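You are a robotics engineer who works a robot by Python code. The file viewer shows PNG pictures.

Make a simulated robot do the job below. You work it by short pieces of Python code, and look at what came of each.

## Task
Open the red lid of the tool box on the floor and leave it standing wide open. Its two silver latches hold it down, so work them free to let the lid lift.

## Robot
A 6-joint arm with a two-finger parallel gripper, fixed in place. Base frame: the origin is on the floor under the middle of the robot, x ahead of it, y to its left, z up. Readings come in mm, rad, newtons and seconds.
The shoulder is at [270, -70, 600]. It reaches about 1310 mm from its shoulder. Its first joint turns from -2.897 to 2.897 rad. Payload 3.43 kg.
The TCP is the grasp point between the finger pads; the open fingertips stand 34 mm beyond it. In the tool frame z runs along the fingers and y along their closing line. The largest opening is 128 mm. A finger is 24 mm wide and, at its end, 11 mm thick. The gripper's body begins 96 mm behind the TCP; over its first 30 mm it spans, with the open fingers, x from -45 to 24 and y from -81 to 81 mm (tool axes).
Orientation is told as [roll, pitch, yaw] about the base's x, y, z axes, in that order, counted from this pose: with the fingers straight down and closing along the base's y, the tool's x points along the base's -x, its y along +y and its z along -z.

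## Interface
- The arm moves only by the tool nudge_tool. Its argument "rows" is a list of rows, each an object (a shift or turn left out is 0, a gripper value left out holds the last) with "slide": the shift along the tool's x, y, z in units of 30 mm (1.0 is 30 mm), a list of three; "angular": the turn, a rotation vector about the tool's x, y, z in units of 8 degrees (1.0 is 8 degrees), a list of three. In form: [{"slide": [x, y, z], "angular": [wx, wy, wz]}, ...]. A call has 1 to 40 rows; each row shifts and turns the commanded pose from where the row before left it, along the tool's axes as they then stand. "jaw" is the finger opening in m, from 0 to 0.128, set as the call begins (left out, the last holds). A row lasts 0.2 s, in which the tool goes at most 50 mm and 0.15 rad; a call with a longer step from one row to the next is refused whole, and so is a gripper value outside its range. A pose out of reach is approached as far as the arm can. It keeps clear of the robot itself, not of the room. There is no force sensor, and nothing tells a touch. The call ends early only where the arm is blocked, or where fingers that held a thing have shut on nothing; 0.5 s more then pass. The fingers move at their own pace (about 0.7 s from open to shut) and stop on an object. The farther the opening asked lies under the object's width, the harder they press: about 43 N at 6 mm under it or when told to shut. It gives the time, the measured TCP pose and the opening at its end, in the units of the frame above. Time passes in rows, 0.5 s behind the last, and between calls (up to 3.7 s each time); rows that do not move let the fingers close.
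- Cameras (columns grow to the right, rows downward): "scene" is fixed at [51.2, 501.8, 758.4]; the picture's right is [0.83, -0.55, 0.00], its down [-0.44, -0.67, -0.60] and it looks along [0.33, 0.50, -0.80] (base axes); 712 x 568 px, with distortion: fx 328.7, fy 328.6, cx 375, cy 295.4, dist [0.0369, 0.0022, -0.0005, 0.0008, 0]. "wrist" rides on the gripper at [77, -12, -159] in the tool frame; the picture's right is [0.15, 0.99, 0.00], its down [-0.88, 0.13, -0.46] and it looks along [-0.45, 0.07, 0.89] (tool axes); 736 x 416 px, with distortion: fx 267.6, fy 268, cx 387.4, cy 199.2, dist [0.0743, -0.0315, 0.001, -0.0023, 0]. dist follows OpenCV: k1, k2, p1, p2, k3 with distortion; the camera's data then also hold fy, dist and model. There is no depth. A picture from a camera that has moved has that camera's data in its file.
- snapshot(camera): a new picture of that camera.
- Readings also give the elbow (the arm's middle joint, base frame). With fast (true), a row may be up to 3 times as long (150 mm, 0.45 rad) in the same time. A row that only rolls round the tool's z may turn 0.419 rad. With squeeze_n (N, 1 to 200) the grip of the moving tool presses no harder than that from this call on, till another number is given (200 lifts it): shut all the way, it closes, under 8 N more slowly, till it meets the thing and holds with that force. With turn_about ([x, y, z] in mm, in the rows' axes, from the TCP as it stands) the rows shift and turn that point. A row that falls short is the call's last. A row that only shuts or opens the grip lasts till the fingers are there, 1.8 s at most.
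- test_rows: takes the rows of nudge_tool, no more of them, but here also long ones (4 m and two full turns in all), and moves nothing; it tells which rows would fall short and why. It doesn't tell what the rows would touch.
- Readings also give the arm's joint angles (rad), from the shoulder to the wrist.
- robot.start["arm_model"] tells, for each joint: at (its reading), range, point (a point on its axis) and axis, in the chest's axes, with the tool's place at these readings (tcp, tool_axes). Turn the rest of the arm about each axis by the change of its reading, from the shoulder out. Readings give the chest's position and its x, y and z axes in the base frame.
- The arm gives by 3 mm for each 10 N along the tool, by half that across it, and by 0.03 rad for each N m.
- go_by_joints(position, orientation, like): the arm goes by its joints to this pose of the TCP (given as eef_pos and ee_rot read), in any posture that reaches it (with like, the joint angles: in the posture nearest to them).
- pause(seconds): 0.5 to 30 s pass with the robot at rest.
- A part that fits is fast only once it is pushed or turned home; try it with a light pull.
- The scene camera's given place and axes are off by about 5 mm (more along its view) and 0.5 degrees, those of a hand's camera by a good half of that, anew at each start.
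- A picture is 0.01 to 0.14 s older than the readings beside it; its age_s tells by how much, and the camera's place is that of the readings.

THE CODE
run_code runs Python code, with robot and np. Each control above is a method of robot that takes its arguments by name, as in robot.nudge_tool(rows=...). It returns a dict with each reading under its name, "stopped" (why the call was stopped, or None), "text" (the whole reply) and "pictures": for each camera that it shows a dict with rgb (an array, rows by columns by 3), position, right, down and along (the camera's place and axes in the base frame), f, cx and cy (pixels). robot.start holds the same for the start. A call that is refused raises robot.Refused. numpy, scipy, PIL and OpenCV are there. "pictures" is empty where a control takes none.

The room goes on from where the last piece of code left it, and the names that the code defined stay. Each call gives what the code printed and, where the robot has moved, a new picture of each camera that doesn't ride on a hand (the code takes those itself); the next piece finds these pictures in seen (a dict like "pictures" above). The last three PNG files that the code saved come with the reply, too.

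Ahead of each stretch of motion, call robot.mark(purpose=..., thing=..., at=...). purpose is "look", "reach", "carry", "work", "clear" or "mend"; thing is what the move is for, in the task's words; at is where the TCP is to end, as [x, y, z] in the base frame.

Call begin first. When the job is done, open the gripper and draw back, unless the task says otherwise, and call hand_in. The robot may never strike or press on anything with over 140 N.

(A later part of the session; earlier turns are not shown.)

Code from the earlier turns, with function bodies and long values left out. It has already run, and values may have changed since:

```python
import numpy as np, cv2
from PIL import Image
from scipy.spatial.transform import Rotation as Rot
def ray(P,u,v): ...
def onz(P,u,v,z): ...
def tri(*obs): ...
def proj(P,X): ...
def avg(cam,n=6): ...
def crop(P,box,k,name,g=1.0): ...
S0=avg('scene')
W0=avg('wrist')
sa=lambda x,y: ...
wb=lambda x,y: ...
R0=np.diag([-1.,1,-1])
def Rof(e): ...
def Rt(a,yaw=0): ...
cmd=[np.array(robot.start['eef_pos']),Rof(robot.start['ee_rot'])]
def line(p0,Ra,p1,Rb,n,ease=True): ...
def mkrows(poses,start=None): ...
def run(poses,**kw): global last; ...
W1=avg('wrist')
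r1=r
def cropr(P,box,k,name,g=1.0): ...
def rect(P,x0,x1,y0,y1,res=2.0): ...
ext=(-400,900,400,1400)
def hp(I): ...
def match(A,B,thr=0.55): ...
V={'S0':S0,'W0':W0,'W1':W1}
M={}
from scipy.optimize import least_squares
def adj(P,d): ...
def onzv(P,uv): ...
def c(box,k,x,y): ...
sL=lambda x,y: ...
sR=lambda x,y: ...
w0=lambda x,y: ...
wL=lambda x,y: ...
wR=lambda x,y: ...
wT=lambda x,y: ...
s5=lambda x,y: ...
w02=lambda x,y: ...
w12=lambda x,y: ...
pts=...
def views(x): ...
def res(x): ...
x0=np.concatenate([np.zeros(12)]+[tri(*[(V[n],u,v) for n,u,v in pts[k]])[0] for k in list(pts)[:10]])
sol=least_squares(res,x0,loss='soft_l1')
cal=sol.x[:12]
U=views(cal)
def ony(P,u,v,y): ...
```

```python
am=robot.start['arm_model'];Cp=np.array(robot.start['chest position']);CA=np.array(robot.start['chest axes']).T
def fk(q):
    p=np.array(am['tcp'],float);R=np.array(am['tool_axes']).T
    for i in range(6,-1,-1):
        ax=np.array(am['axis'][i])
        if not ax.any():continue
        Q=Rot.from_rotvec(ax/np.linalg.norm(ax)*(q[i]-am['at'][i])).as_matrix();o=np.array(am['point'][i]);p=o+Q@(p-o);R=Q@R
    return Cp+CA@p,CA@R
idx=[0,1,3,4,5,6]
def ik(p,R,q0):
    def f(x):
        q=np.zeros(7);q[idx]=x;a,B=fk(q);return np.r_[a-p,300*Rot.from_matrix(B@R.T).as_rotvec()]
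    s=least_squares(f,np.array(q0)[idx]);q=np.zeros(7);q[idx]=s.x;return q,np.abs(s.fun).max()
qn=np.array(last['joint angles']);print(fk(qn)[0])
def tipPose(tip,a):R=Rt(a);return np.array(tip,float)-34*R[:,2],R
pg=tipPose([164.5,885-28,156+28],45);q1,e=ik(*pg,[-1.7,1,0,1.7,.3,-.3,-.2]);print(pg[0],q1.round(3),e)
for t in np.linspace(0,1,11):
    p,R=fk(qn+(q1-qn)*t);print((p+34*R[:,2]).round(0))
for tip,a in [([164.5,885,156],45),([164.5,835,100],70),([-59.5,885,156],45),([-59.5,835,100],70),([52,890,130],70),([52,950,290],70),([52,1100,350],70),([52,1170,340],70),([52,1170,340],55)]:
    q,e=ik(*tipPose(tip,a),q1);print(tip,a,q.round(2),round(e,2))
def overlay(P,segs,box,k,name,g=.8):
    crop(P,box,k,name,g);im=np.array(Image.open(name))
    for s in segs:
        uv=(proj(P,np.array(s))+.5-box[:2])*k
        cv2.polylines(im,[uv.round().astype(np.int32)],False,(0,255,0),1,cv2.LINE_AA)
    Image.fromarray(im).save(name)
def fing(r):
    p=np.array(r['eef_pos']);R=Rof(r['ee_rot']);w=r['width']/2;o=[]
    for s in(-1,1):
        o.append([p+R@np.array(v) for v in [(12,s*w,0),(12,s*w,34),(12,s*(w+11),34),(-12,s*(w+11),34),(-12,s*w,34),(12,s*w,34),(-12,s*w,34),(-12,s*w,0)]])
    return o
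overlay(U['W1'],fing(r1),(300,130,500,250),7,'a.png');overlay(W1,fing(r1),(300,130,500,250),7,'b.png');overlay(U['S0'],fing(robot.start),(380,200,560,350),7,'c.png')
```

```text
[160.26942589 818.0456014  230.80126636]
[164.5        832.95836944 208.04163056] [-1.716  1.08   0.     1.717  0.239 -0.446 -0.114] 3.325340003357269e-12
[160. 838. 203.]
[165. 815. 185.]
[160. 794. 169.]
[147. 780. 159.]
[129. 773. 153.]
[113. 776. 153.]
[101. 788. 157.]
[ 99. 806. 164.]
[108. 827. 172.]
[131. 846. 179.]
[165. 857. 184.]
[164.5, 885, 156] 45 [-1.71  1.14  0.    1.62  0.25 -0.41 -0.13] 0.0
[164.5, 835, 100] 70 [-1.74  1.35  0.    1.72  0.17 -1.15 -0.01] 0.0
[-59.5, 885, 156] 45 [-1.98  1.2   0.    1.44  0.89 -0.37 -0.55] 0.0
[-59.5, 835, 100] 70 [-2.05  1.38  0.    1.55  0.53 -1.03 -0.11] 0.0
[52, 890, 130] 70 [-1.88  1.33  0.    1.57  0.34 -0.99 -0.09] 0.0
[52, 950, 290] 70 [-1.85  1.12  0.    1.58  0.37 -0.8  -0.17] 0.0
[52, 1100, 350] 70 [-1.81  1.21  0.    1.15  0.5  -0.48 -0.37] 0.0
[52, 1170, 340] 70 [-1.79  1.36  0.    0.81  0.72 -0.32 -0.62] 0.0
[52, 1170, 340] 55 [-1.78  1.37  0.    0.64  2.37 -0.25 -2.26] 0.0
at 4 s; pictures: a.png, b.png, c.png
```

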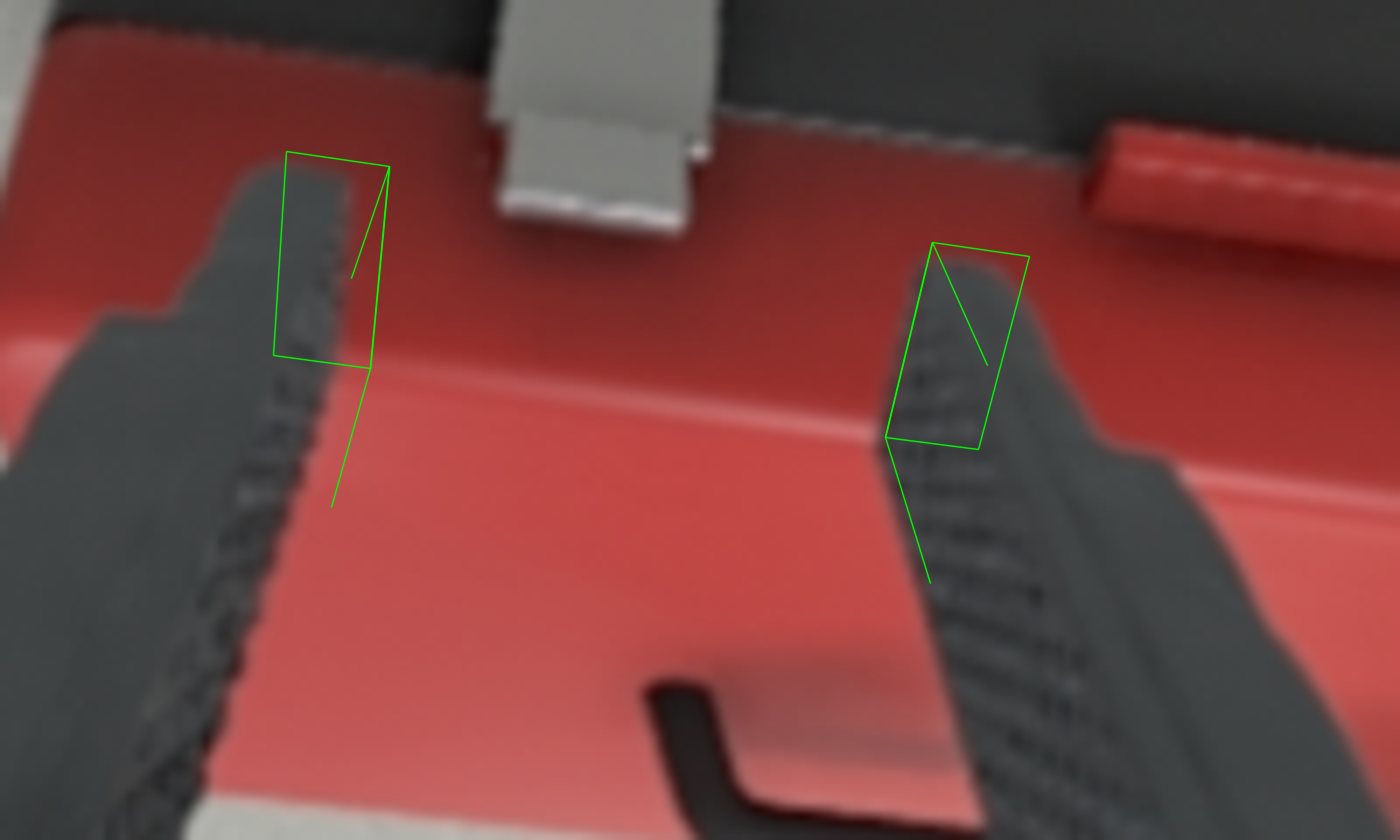

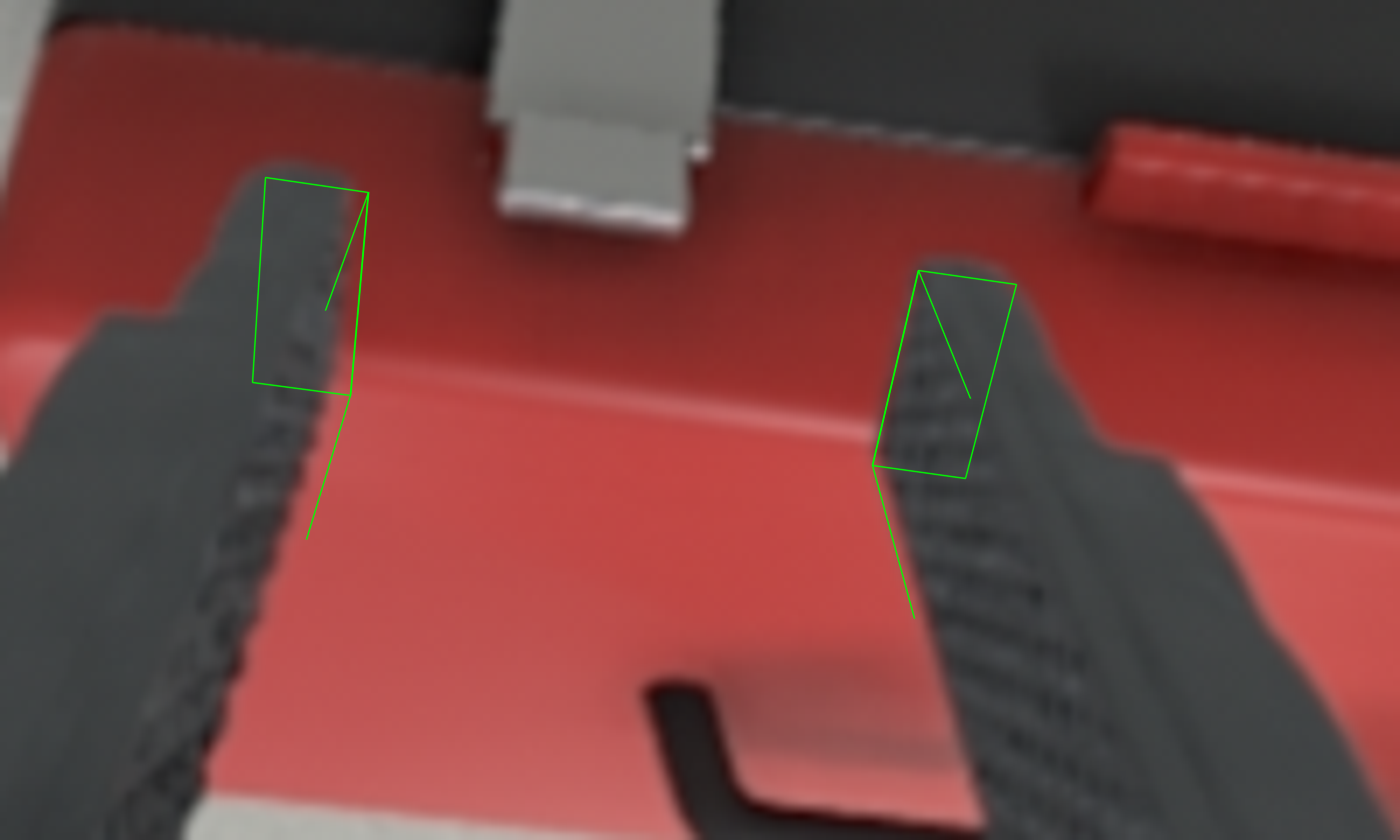

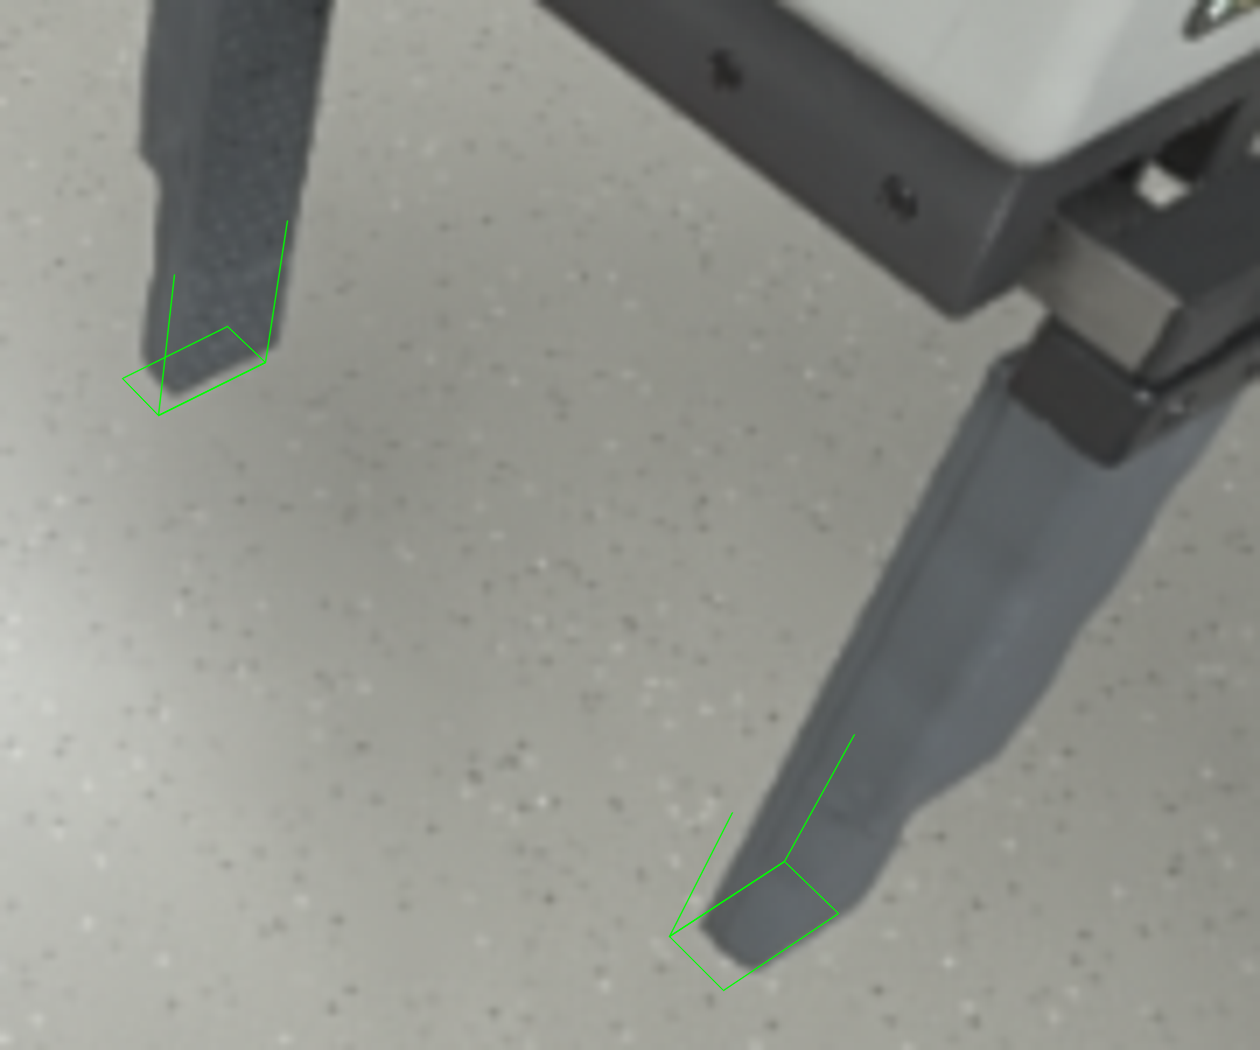

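```python
fo=[('W1',r1,12,-1,c((300,130),7,355,172)),('W1',r1,12,1,c((300,130),7,922,250)),('W1',r1,-12,1,c((300,130),7,877,448)),
('S0',robot.start,12,1,c((380,200),7,175,399)),('S0',robot.start,-12,1,c((380,200),7,280,347)),('S0',robot.start,12,-1,c((380,200),7,699,927)),
('W0',robot.start,12,-1,c((0,0),2,607,296)),('W0',robot.start,-12,-1,c((0,0),2,606,355)),('W0',robot.start,12,1,c((0,0),2,950,345)),('W0',robot.start,-12,1,c((0,0),2,934,401))]
def res2(x):
    U=views(x);o=[res(x[:-1]),x[-1:]/1.]
    for n,r,a,s,uv in fo:
        X=np.array(r['eef_pos'])+Rof(r['ee_rot'])@np.array([a,s*(r['width']/2+x[-1]),34])
        o.append((proj(U[n],X)[0]-uv)/.3)
    return np.concatenate(o)
sol2=least_squares(res2,np.r_[sol.x,0],loss='soft_l1');cal=sol2.x[:12];print(cal.round(2),sol2.x[-1],np.sqrt(np.mean(sol2.fun**2)),(sol2.fun[-20:]*.3).round(1))
U=views(cal)
for k in pts:print(k,tri(*[(U[n],u,v) for n,u,v in pts[k]]))
for o in [s5(500,921),s5(1100,588),w12(700,127),w12(1200,207),w02(1030,105)]:print('floor edge',onz(U[o[0]],*o[1:],0).round(1))
```

```text
[-0.71  5.08 -9.13 -0.36  1.04  0.12 -0.73  0.14 -0.25 -0.14 -0.03  0.12] 0.1977927889813628 1.1013224362386704 [ 2.7  2.   0.6  2.   0.5  1.5 -0.2  0.2  0.  -0.1 -0.5 -0.  -0.7 -1.
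 -0.2 -0.2 -1.8 -1.1 -2.6 -1.4]
R bot +x (array([180.2, 878.5,  93.2]), [0.6, 0.4, 0.2])
R bot -x (array([147.2, 877.2,  95.4]), [0.6, 0.3, 0.3])
R top +x (array([177.1, 878.1, 158. ]), [0.4, 0.5, 0.1])
R top -x (array([150.2, 877.4, 158.7]), [0.7, 0.3, 0.4])
R sh +x (array([180.3, 882.9, 140.7]), [0.3, 0.3])
R sh -x (array([147.2, 879.8, 143.3]), [0.0, 0.0])
L bot +x (array([-42.7, 879.5,  93.9]), [0.1, 0.1])
L bot -x (array([-76. , 879.7,  93.3]), [0.6, 0.6])
L top +x (array([-46.1, 877. , 159.7]), [0.4, 0.4])
L top -x (array([-72.4, 877.3, 159.6]), [0.2, 0.2])
L sh +x (array([-42.5, 879.5, 145.6]), [0.1, 0.1])
L pin (array([-38.3, 888. ,  99.1]), [0.1, 0.1])
R pin (array([144.3, 883.7, 102.3]), [0.1, 0.1])
tab +x bot (array([ 86.5, 881.8, 125.4]), [0.6, 0.6, 0.3])
tab -x bot (array([ 17.1, 881.6, 125.1]), [0.3, 0.3])
tab -x root (array([ 18.6, 893.9, 134.2]), [0.3, 0.3])
tab +x root (array([ 85.7, 893.4, 134. ]), [0.1, 0.1])
foot R (array([132. , 997. , 180.5]), [0.6, 0.9, 0.4])
foot L (array([-26.7, 998.1, 179.9]), [0.5, 0.5])
floor edge [-97.7 900.    0. ]
floor edge [217.5 897.4   0. ]
floor edge [219.5 898.2   0. ]
floor edge [-121.9  900.3    0. ]
floor edge [121.9 894.1   0. ]
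at 4 s; pictures: none, as the robot has not moved
```

```python
def eul(R):return Rot.from_matrix(R@R0).as_euler('xyz')
pg=tipPose([164,885-28,154.5+28],45)
robot.mark(purpose='reach',thing='right silver latch',at=tipPose([164,885,154.5],45)[0].round().tolist())
r=robot.go_by_joints(position=pg[0].tolist(),orientation=eul(pg[1]).tolist(),like=q1.tolist());print(r['text'],r['stopped']);last=r2=r
cmd[0],cmd[1]=pg;print(pg[0])
W2=avg('wrist')
def tcpFromCam(P,R): return P['position']-R@np.array([77,-12,-159])
print(tcpFromCam(W2,pg[1]))
def latchseg(xc,ang=0,h=(885,100.5)):
    a=np.radians(ang);f=lambda x,dy,dz:[xc+x,h[0]+dy*np.cos(a)-dz*np.sin(a),h[1]+dy*np.sin(a)+dz*np.cos(a)]
    return [[f(-17,-6,-5.5),f(17,-6,-5.5),f(17,-6,46),f(14,-8,46),f(14,-8,60),f(-14,-8,60),f(-14,-8,46),f(-17,-6,46),f(-17,-6,-5.5)]]
overlay(adj(W2,cal[6:]),latchseg(164)+latchseg(-59.3)+fing(r2),(300,90,500,250),7,'a.png');crop(W2,(0,0,736,416),2,'b.png',.7)
```

```text
t: 9.6
eef_pos: [164.4, 832.1, 206.7]
ee_rot: [0.0, -0.782, 1.569]
width: 60.1
joint angles: [-1.716, 1.079, 0.0, 1.719, 0.241, -0.445, -0.113]
elbow: [191.9, 450.3, 833.0]
chest position: [271.2, 1.4, 597.2]
chest axes: [[1.0, 0.0, -0.0009], [0.0, 1.0, -0.0024], [0.0009, 0.0024, 1.0]] None
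[164.         832.95836944 206.54163056]
[163.8        832.47720036 206.61724394]
at 10 s; pictures: scene, a.png, b.png
```

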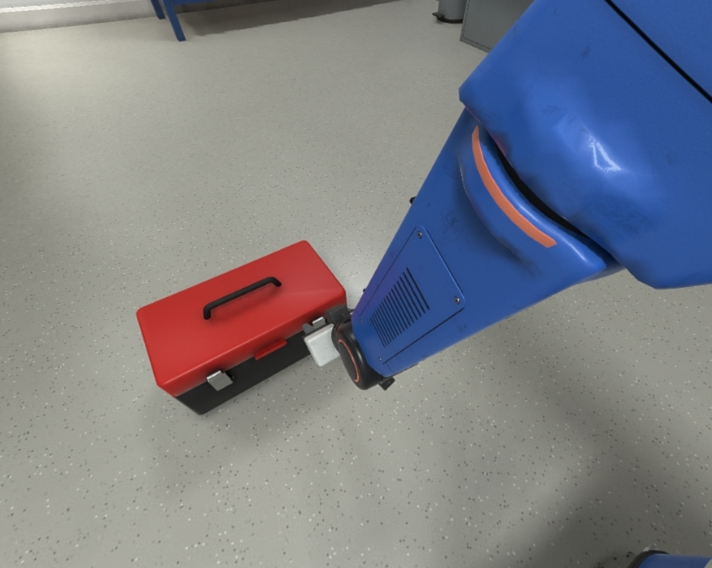

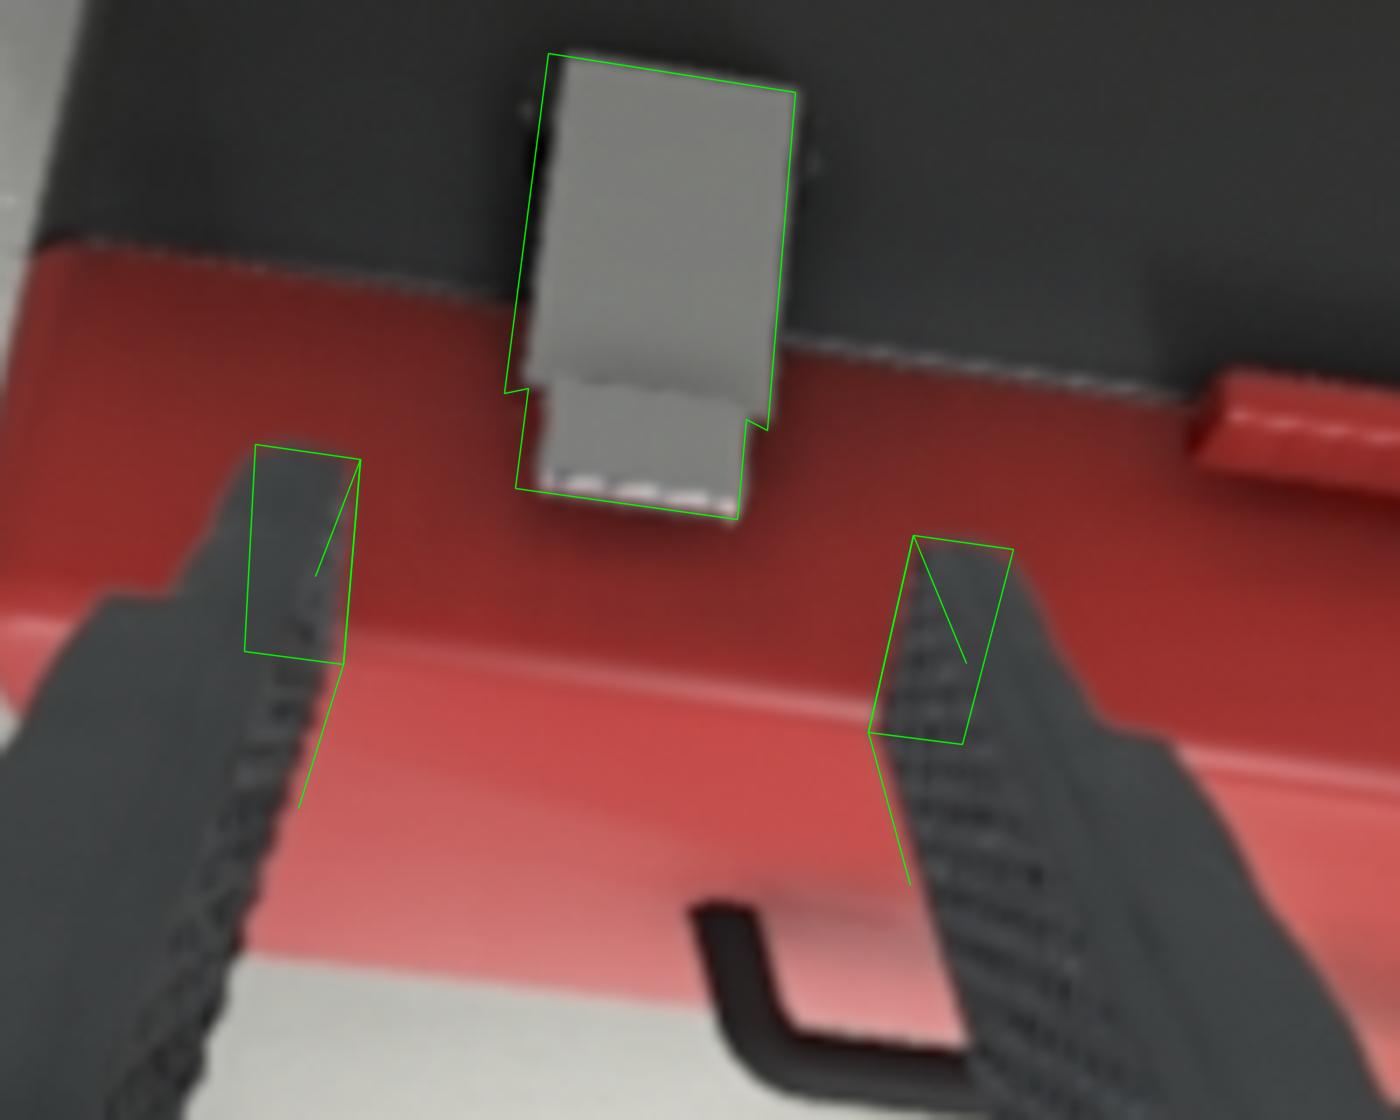

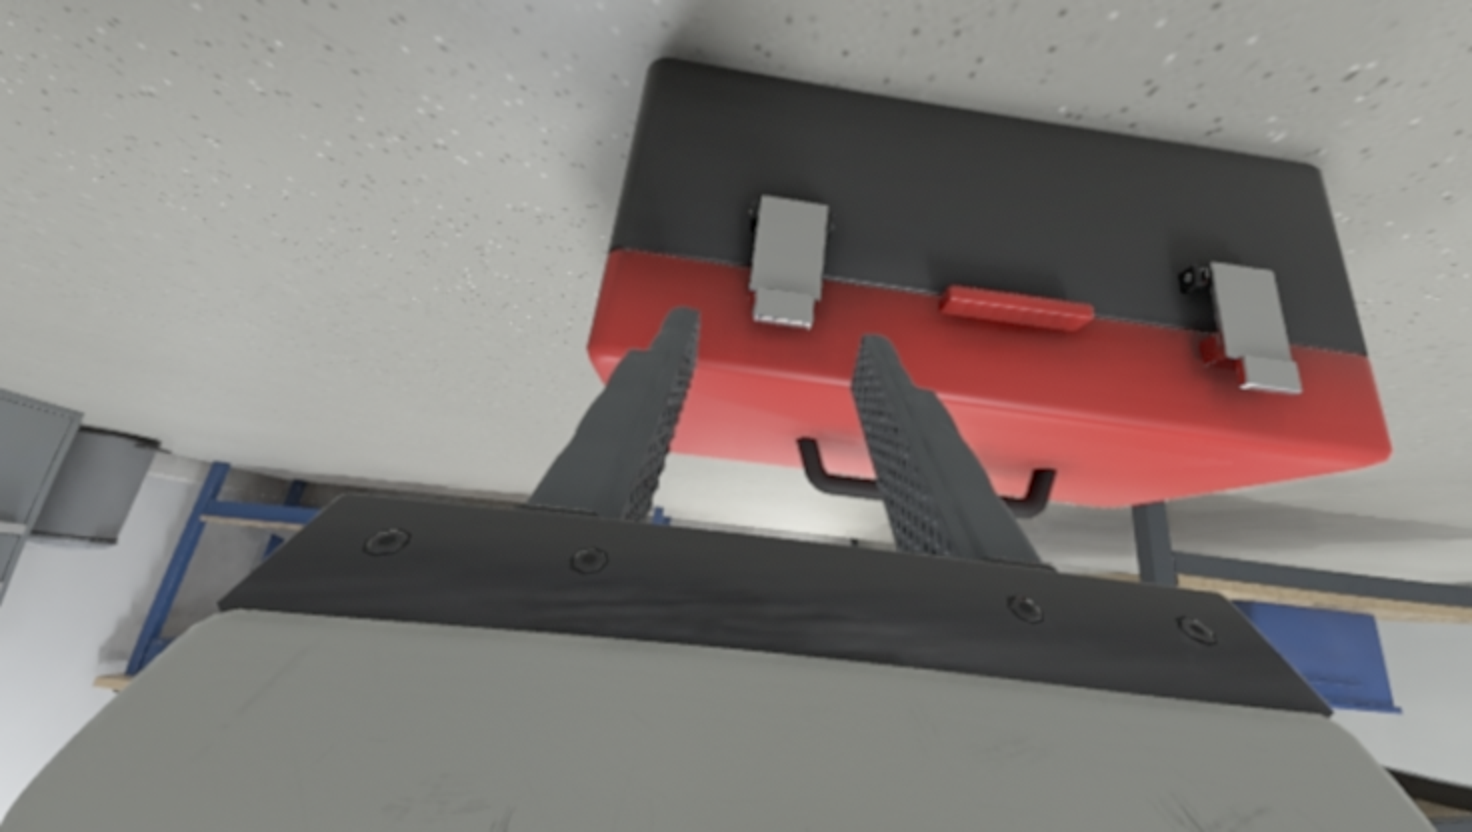

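```python
A2=adj(W2,cal[6:])
crop(W2,(580,120,660,205),14,'a.png',.5)
def onx(P,u,v,x):
    o,d=ray(P,u,v); return (o+d*(x-o[0])/d[0]).round(1)
for n,u,v,x in [('pin',1187,278,-38),('barrel',1203,275,-43),('corner',1211,262,-43),('keeper root',1201,345,-43),('keeper top',1208,366,-43),('tab',1243,388,-46)]:print(n,onx(A2,u/2-.5,v/2-.5,x))
```

```text
pin [-38.  887.7 100.6]
barrel [-43.  884.  100.3]
corner [-43.  878.9  96.2]
keeper root [-43.  890.9 135.1]
keeper top [-43.  889.  146.9]
tab [-46.  877.  161.8]
at 10 s; pictures: a.png
```

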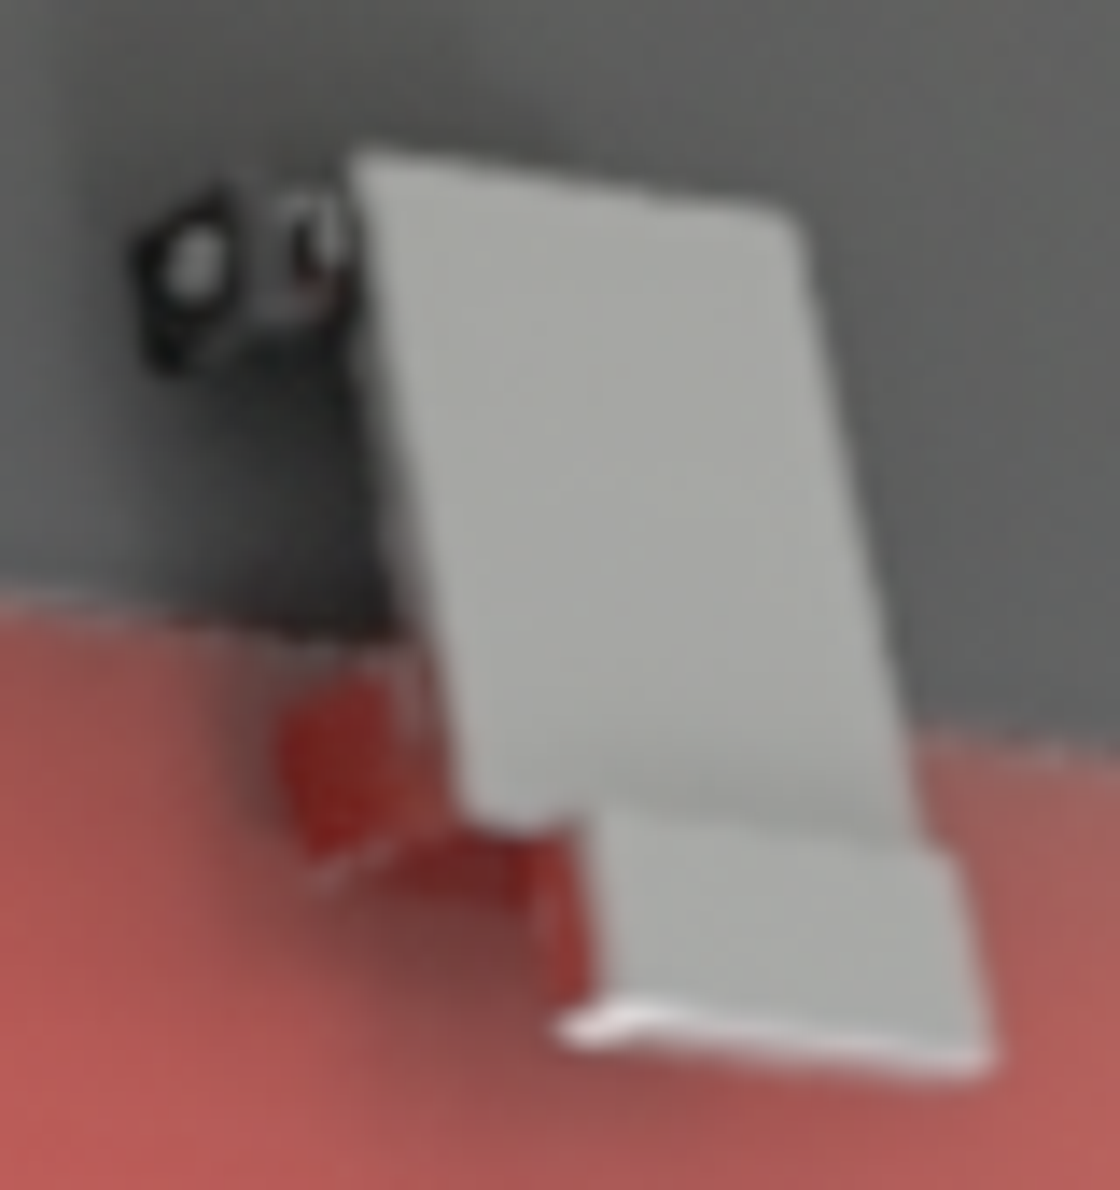

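```python
H=(886,100.5)
def latchPose(xc,ang,tilt,out=0):
    a=np.radians(ang);dy,dz=-6.5,54.5+out
    g=np.array([xc,H[0]+dy*np.cos(a)-dz*np.sin(a),H[1]+dy*np.sin(a)+dz*np.cos(a)]);R=Rt(tilt)
    return g-(34-4.6)*R[:,2],R
g=latchPose(162.5,0,45)
robot.mark(purpose='reach',thing='right silver latch',at=g[0].round().tolist())
run(line(*cmd,*g,5),jaw=0.044)
r=run([g],jaw=0.0,squeeze_n=20)
W3=avg('wrist',3);overlay(adj(W3,cal[6:]),latchseg(162.5),(300,90,500,250),6,'a.png')
```

```text
t: 11.1
eef_pos: [163.9, 857.3, 176.3]
ee_rot: [0.003, -0.781, 1.566]
width: 43.9
joint angles: [-1.714, 1.145, 0.0, 1.627, 0.248, -0.419, -0.124]
elbow: [194.4, 462.4, 793.4]
joints allow a turn about the tool's z of: [3.142, -2.793]
chest position: [271.1, 1.4, 597.2]
chest axes: [[1.0, 0.0, -0.0009], [0.0, 1.0, -0.0025], [0.0009, 0.0025, 1.0]]
stopped None err [ 1.4 -1.4  0.5] [-0.25  0.12 -0.15]
t: 12.6
eef_pos: [162.4, 858.8, 175.2]
ee_rot: [0.0, -0.782, 1.571]
width: 25.9
joint angles: [-1.714, 1.147, 0.0, 1.625, 0.25, -0.422, -0.127]
elbow: [193.0, 465.9, 793.6]
joints allow a turn about the tool's z of: [3.142, -2.793]
chest position: [271.1, 1.4, 597.2]
chest axes: [[1.0, 0.0, -0.0009], [0.0, 1.0, -0.0025], [0.0009, 0.0025, 1.0]]
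stopped None err [-0.1  0.1 -0.6] [-0.19 -0.    0.01]
at 13 s; pictures: scene, a.png
```

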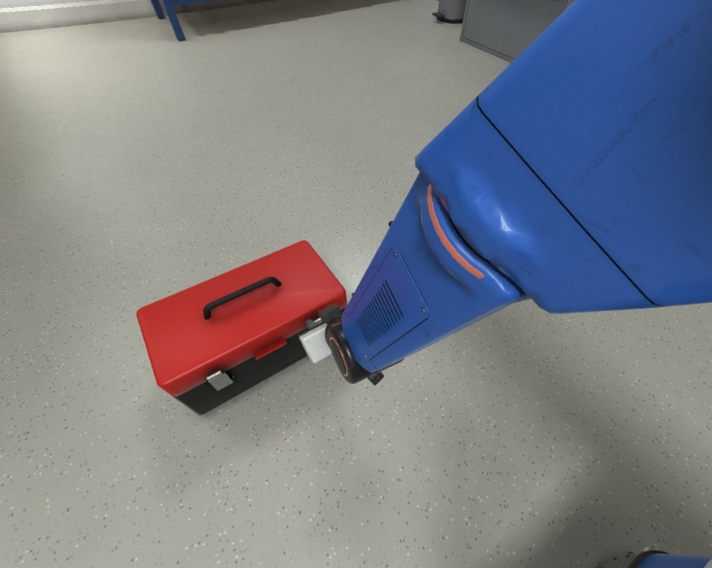

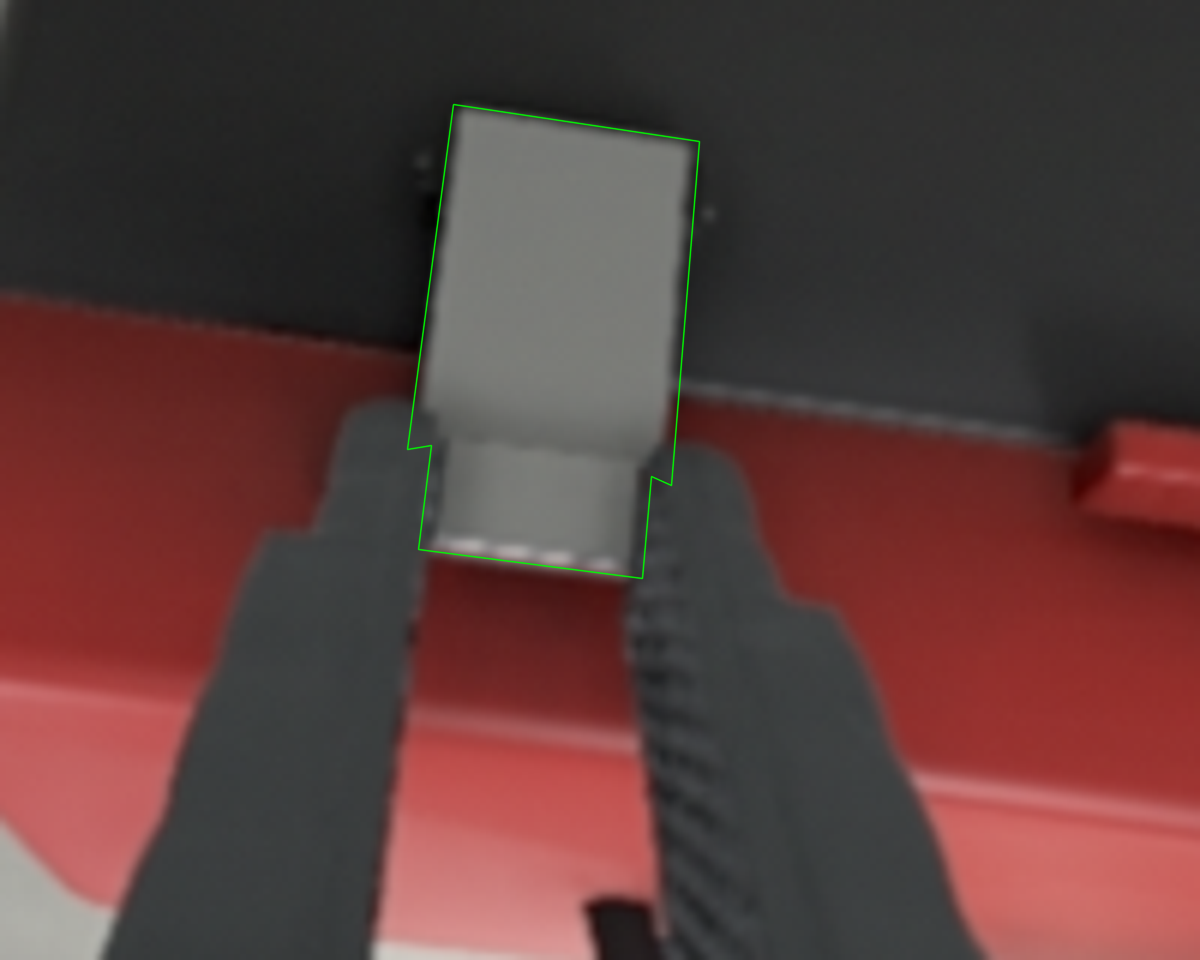

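```python
tl=lambda a:45+a*0.3
P=[latchPose(162.5,a,tl(a)) for a in [3,7,12,18,24,31,38,45]]
robot.mark(purpose='work',thing='right silver latch',at=P[-1][0].round().tolist())
r=run(P)
W4=avg('wrist',3);overlay(adj(W4,cal[6:]),latchseg(162.5,45)+latchseg(-59.3),(280,60,736,260),3,'a.png',.7);crop(W4,(330,110,450,210),9,'b.png',.6)
```

```text
t: 14.8
eef_pos: [163.2, 815.6, 150.8]
ee_rot: [-0.003, -1.027, 1.572]
width: 25.5
joint angles: [-1.731, 1.215, 0.0, 1.756, 0.185, -0.859, -0.04]
elbow: [183.5, 477.8, 756.3]
joints allow a turn about the tool's z of: [2.967, -2.967]
chest position: [271.1, 1.1, 597.3]
chest axes: [[1.0, 0.0, -0.0009], [0.0, 1.0, -0.0022], [0.0009, 0.0022, 1.0]]
stopped None err [ 0.7 -2.2  1. ] [ 0.34 -0.09 -0.08]
at 15 s; pictures: scene, a.png, b.png
```

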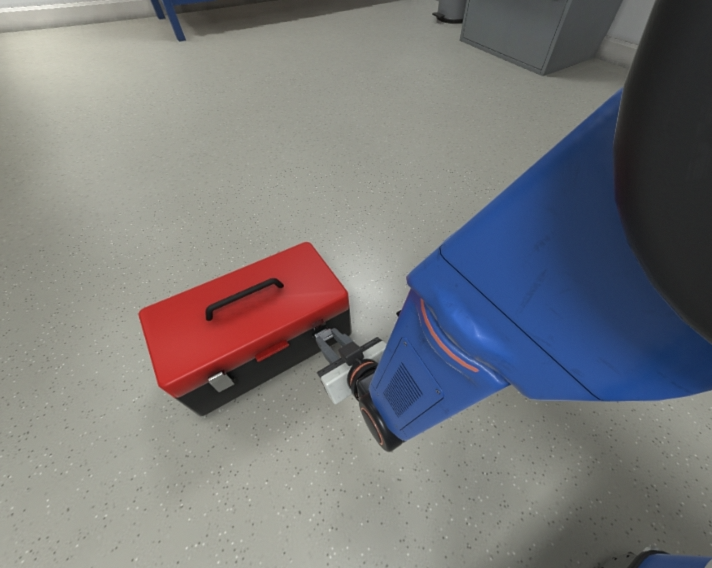

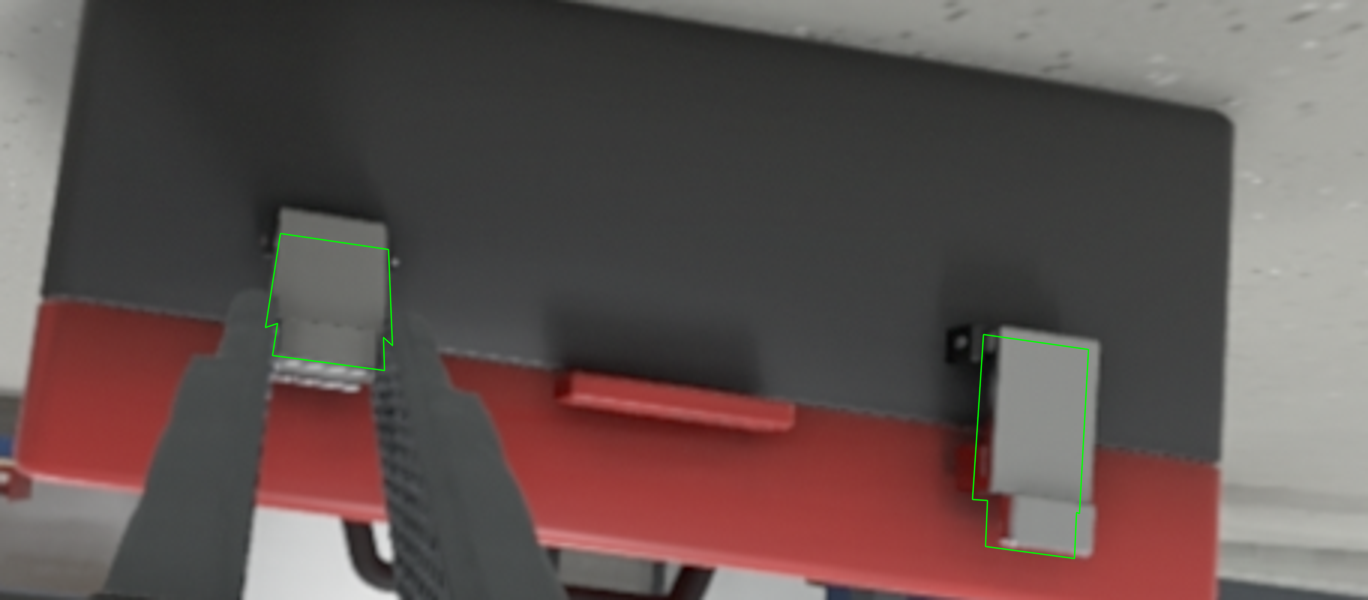

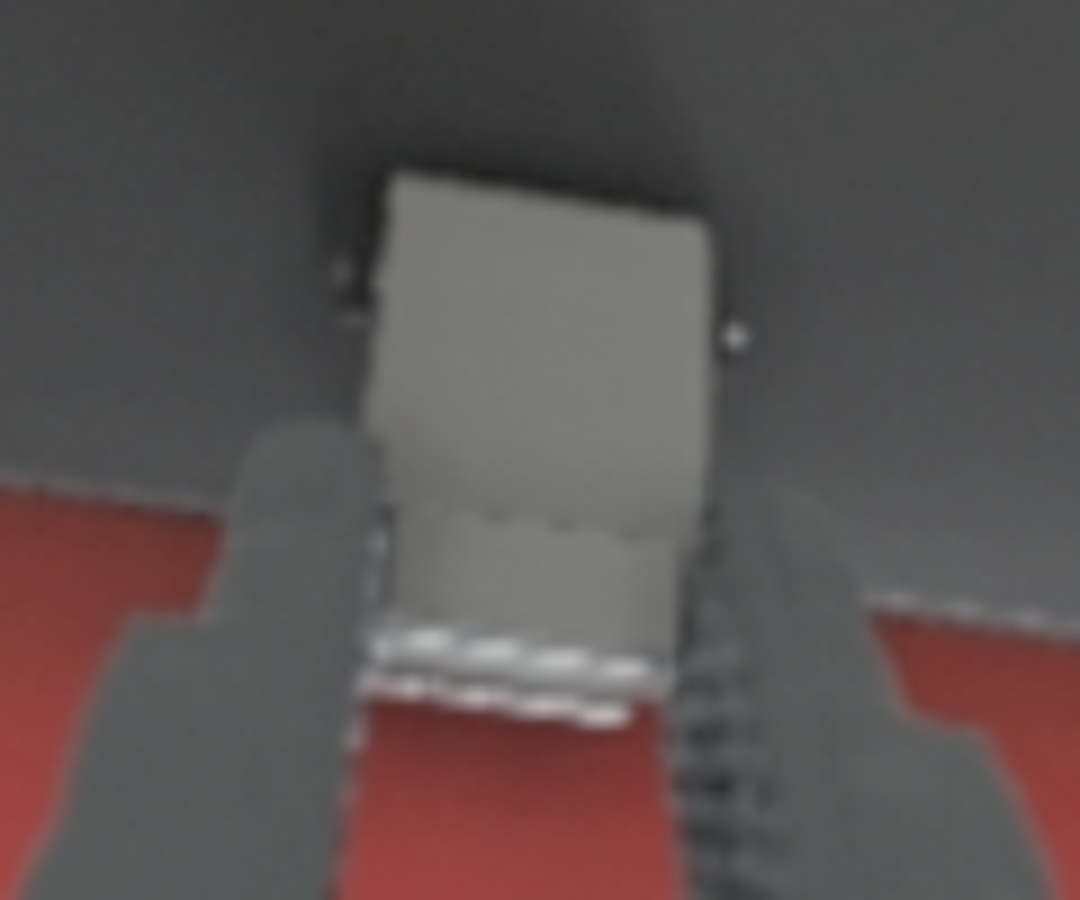

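```python
def redmask(P):
    I=np.asarray(P['rgb'],np.float32);return (I[...,0]-I[...,1])
def boxshift(S):
    A=U['S0'];out=[]
    for (u,v,z) in [(140,312,180),(304,243,180),(162,385,180),(207,315,182),(278,284,182),(220,380,130)]:
        a=redmask(S0);b=redmask(S);h=9;s=14
        m=cv2.matchTemplate(b[v-h-s:v+h+s+1,u-h-s:u+h+s+1],a[v-h:v+h+1,u-h:u+h+1],cv2.TM_CCOEFF_NORMED)
        _,mx,_,(x,y)=cv2.minMaxLoc(m)
        if x in(0,2*s) or y in(0,2*s):continue
        du=.5*(m[y,x-1]-m[y,x+1])/(m[y,x-1]-2*mx+m[y,x+1]);dv=.5*(m[y-1,x]-m[y+1,x])/(m[y-1,x]-2*mx+m[y+1,x])
        p=onz(A,u,v,z);q=onz(A,u+x+du-s,v+y+dv-s,z);print(p.round(0),(q-p).round(1),round(mx,2))
S4=avg('scene');boxshift(S4)
A4=adj(W4,cal[6:])
for n,(x,y),yy in [('pin-',(735,337),877),('pin+',(342,272),877),('bot+',(393,170),875),('bot-',(710,220),875)]:print(n,ony(A4,*c((330,110),9,x,y),yy))
for ang in(30,35,40,45):print(ang,((proj(A4,np.array(latchseg(162.5,ang,(877,100.5))[0]))+.5-[330,110])*9).round()[[0,1,3,4]].tolist())
crop(S4,(280,295,380,375),10,'a.png',.6)
```

```text
[-135. 1083.  180.] [ 3.4 -4.   0. ] 0.99
[ 239. 1082.  180.] [ 3.3 -8.1  0. ] 1.0
[-136.  895.  180.] [ 2.1 -5.   0. ] 1.0
[-25. 999. 182.] [ 2.8 -5.8  0. ] 0.99
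[131. 995. 182.] [ 2.2 -5.9  0. ] 0.99
[-57. 877. 130.] [ 0.9 -5.2  0. ] 0.99
pin- [143.7 877.   98.5]
pin+ [183.7 877.   97.7]
bot+ [179.9 875.   87.4]
bot- [147.9 875.   87.7]
30 [[728.0, 272.0], [391.0, 222.0], [367.0, 620.0], [349.0, 751.0]]
35 [[727.0, 272.0], [391.0, 222.0], [372.0, 584.0], [355.0, 706.0]]
40 [[727.0, 273.0], [391.0, 223.0], [377.0, 544.0], [361.0, 655.0]]
45 [[725.0, 274.0], [391.0, 225.0], [382.0, 501.0], [368.0, 599.0]]
at 15 s; pictures: a.png
```

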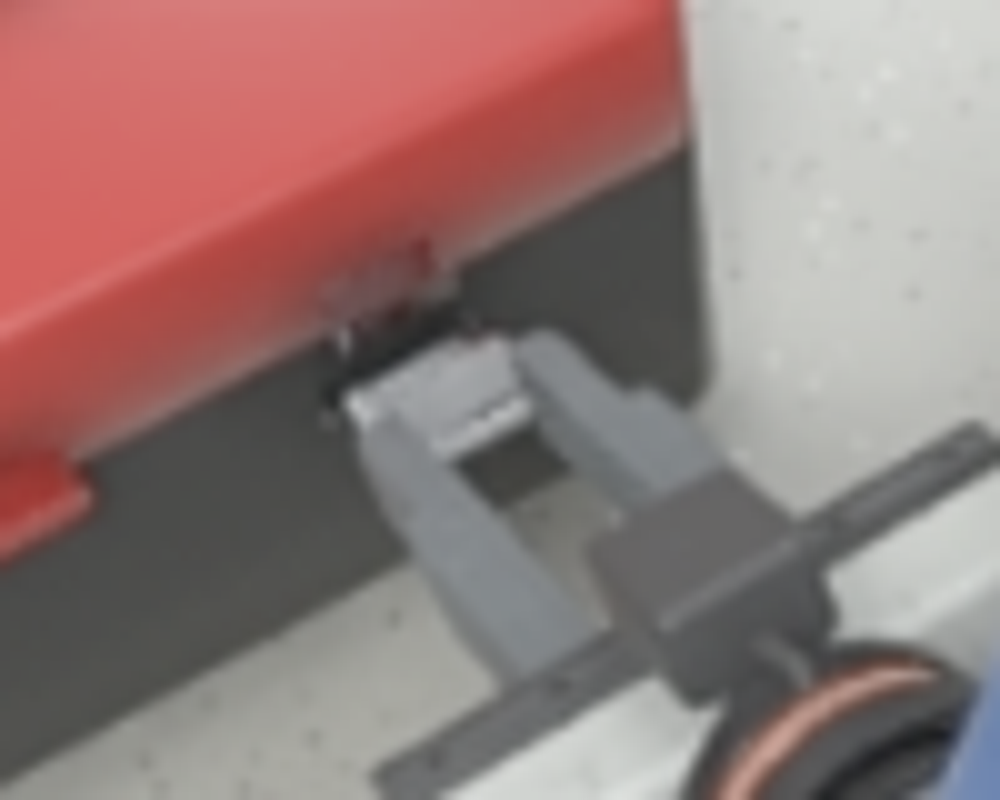

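```python
print({k:v for k,v in S4.items() if k!='rgb'})
ms=match(U['S0'],adj(S4,cal[:6]));print(len(ms),np.median([m[3] for m in ms],0))
for m in ms[::len(ms)//6]:print(m[2],m[3].round(1))
ms=match(U['S0'],A4,.45);print(len(ms))
for m in ms:print(m[2],m[3].round(1))
crop(W4,(0,0,736,416),2,'a.png',.6);crop(W4,(585,155,665,255),11,'b.png',.5)
print(tcpFromCam(W4,cmd[1]),cmd[0])
```

```text
{'position': array([ 51.2, 501.8, 758.4]), 'right': array([ 0.8349, -0.5504,  0.    ]), 'down': array([-0.4393, -0.6662, -0.6026]), 'along': array([ 0.3317,  0.5031, -0.798 ]), 'f': 328.7, 'cx': 375.0, 'cy': 295.4, 'fy': 328.6, 'dist': array([ 0.0369,  0.0022, -0.0005,  0.0008,  0.    ]), 'model': 'radial', 'age_s': 0.038}
138 [ 0.00317764 -0.00212288  0.        ]
[172. 472.   0.] [0. 0. 0.]
[-78. 672.   0.] [-0.  0.  0.]
[-178.  822.    0.] [0. 0. 0.]
[ 472. 1022.    0.] [-0.1  0.1  0. ]
[ 772. 1122.    0.] [-0.   0.1  0. ]
[ 572. 1272.    0.] [-0. -0.  0.]
24
[372. 972.   0.] [-4.2 -3.9  0. ]
[422. 972.   0.] [-4.7 -4.   0. ]
[472. 972.   0.] [-5.5 -4.8  0. ]
[ 372. 1022.    0.] [-4.  -4.3  0. ]
[ 422. 1022.    0.] [-4.5 -4.3  0. ]
[ 472. 1022.    0.] [-5.6 -5.3  0. ]
[ 372. 1072.    0.] [-3.7 -4.6  0. ]
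[ 422. 1072.    0.] [-4.8 -5.   0. ]
[ 472. 1072.    0.] [-5.5 -5.9  0. ]
[ 422. 1122.    0.] [-4.5 -5.4  0. ]
[ 472. 1122.    0.] [-5.2 -6.2  0. ]
[ 422. 1172.    0.] [-4.3 -6.2  0. ]
[ 472. 1172.    0.] [-5.3 -7.9  0. ]
[ 522. 1172.    0.] [-6.8 -7.2  0. ]
[ 572. 1172.    0.] [-6.7 -7.7  0. ]
[ 422. 1222.    0.] [-4.4 -5.6  0. ]
[ 472. 1222.    0.] [-5.3 -7.7  0. ]
[ 522. 1222.    0.] [-5.9 -7.9  0. ]
[ 572. 1222.    0.] [ -7.5 -10.1   0. ]
[ 572. 1272.    0.] [ -8.4 -11.    0. ]
[ 622. 1272.    0.] [-8.5 -9.8  0. ]
[ 472. 1322.    0.] [-2.7 -5.3  0. ]
[ 572. 1322.    0.] [-6.2 -8.2  0. ]
[ 622. 1322.    0.] [ -9.4 -12.3   0. ]
[161.9        815.00217562 148.57602087] [162.5        817.79886552 149.8025833 ]
at 15 s; pictures: a.png, b.png
```

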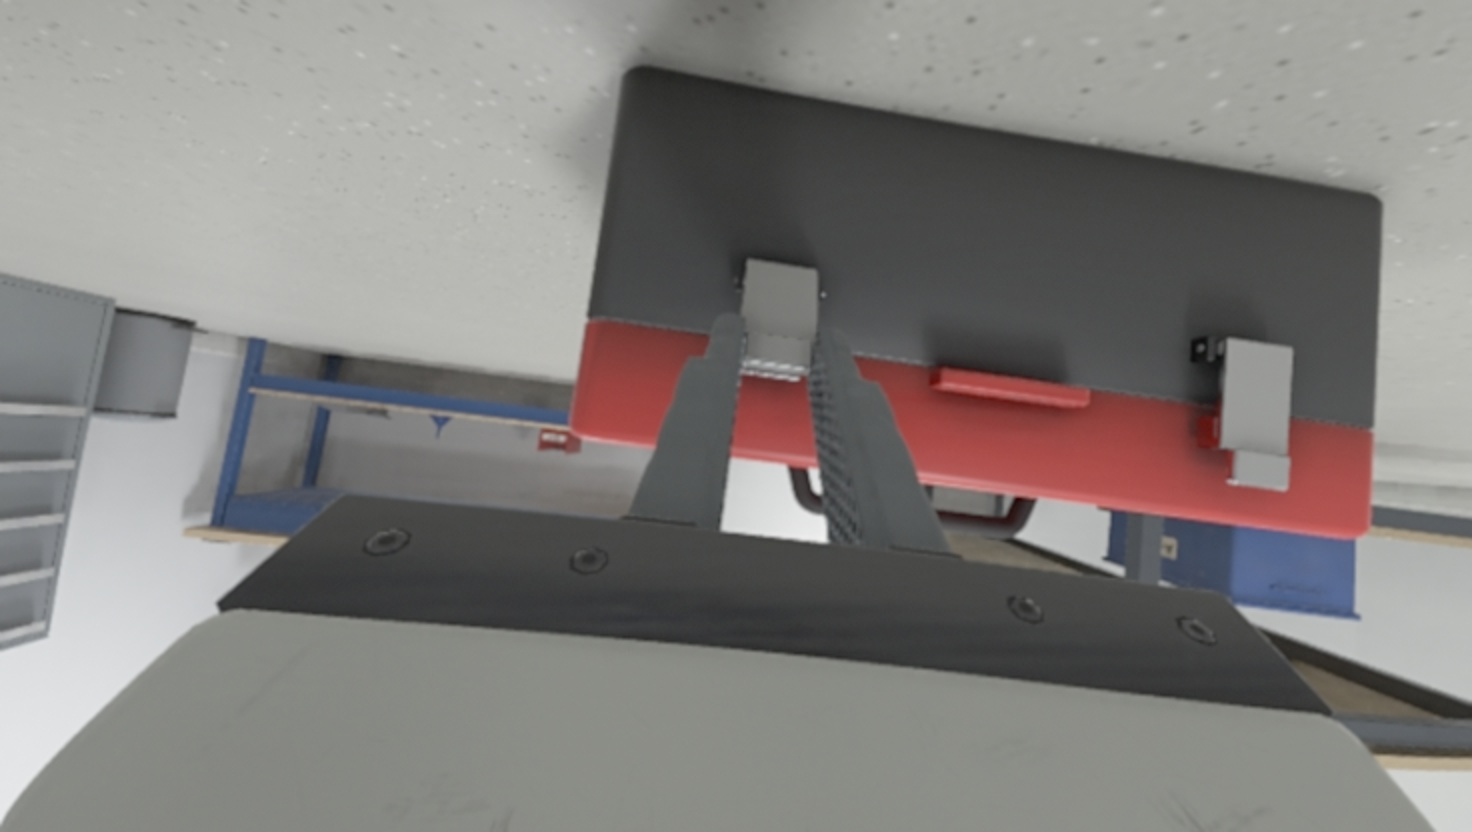

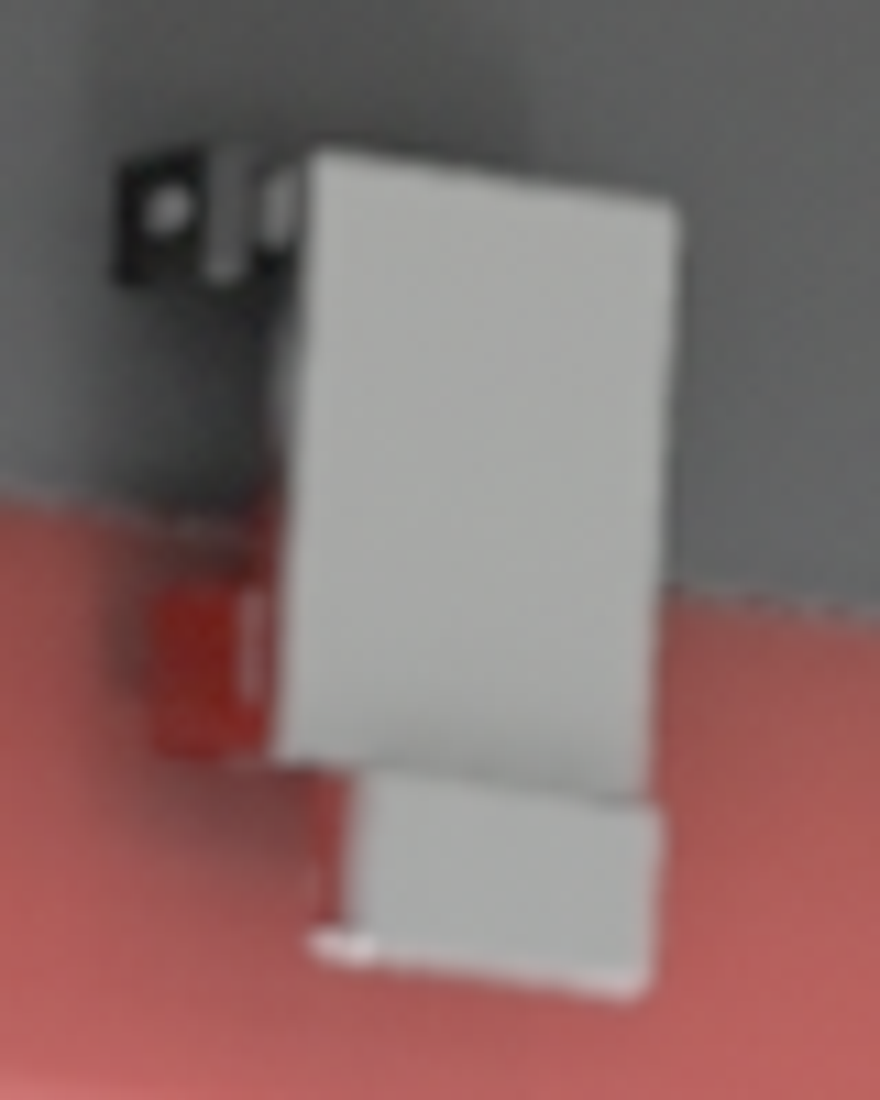

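```python
def arcPose(xc,H,rad,ang,tilt,d=4.6):
    a=np.radians(ang);R=Rt(tilt)
    return np.array([xc,H[0]-rad*np.sin(a),H[1]+rad*np.cos(a)])-(34-d)*R[:,2],R
cmd[0],cmd[1]=arcPose(162.5,(881,99),53.7,48.8,58.5);print(cmd[0])
P=[arcPose(162.5,(881,99),53.7,a,58.5+(a-48.8)*.3) for a in [54,61,68,75,82,88,92]]
robot.mark(purpose='work',thing='right silver latch',at=P[-1][0].round().tolist())
r=run(P,squeeze_n=8)
W5=avg('wrist',3);S5=avg('scene',3);boxshift(S5);print(tcpFromCam(W5,cmd[1]),cmd[0])
crop(W5,(310,100,470,240),7,'a.png',.6);crop(S5,(280,295,380,375),10,'b.png',.6)
```

```text
[162.5        815.52769856 149.73308181]
t: 16.5
eef_pos: [162.8, 801.8, 105.9]
ee_rot: [0.001, -1.25, 1.574]
width: 25.8
joint angles: [-1.738, 1.367, 0.0, 1.721, 0.168, -1.199, -0.01]
elbow: [172.8, 494.6, 675.4]
joints allow a turn about the tool's z of: [2.967, -2.967]
chest position: [271.2, 1.4, 597.2]
chest axes: [[1.0, 0.0, -0.0009], [0.0, 1.0, -0.0025], [0.0009, 0.0025, 1.0]]
stopped None err [ 0.3  2.3 -0.6] [0.16 0.02 0.24]
[-135. 1083.  180.] [ 3.2 -3.2  0. ] 1.0
[ 239. 1082.  180.] [ 3.  -6.3  0. ] 1.0
[-136.  895.  180.] [ 1.7 -2.6  0. ] 1.0
[-25. 999. 182.] [ 2.6 -4.6  0. ] 1.0
[131. 995. 182.] [ 2.3 -5.2  0. ] 1.0
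[-57. 877. 130.] [ 1.6 -4.   0. ] 0.98
[163.9        800.73163349 105.7471518 ] [162.5        799.45851662 106.47411606]
at 17 s; pictures: scene, a.png, b.png
```

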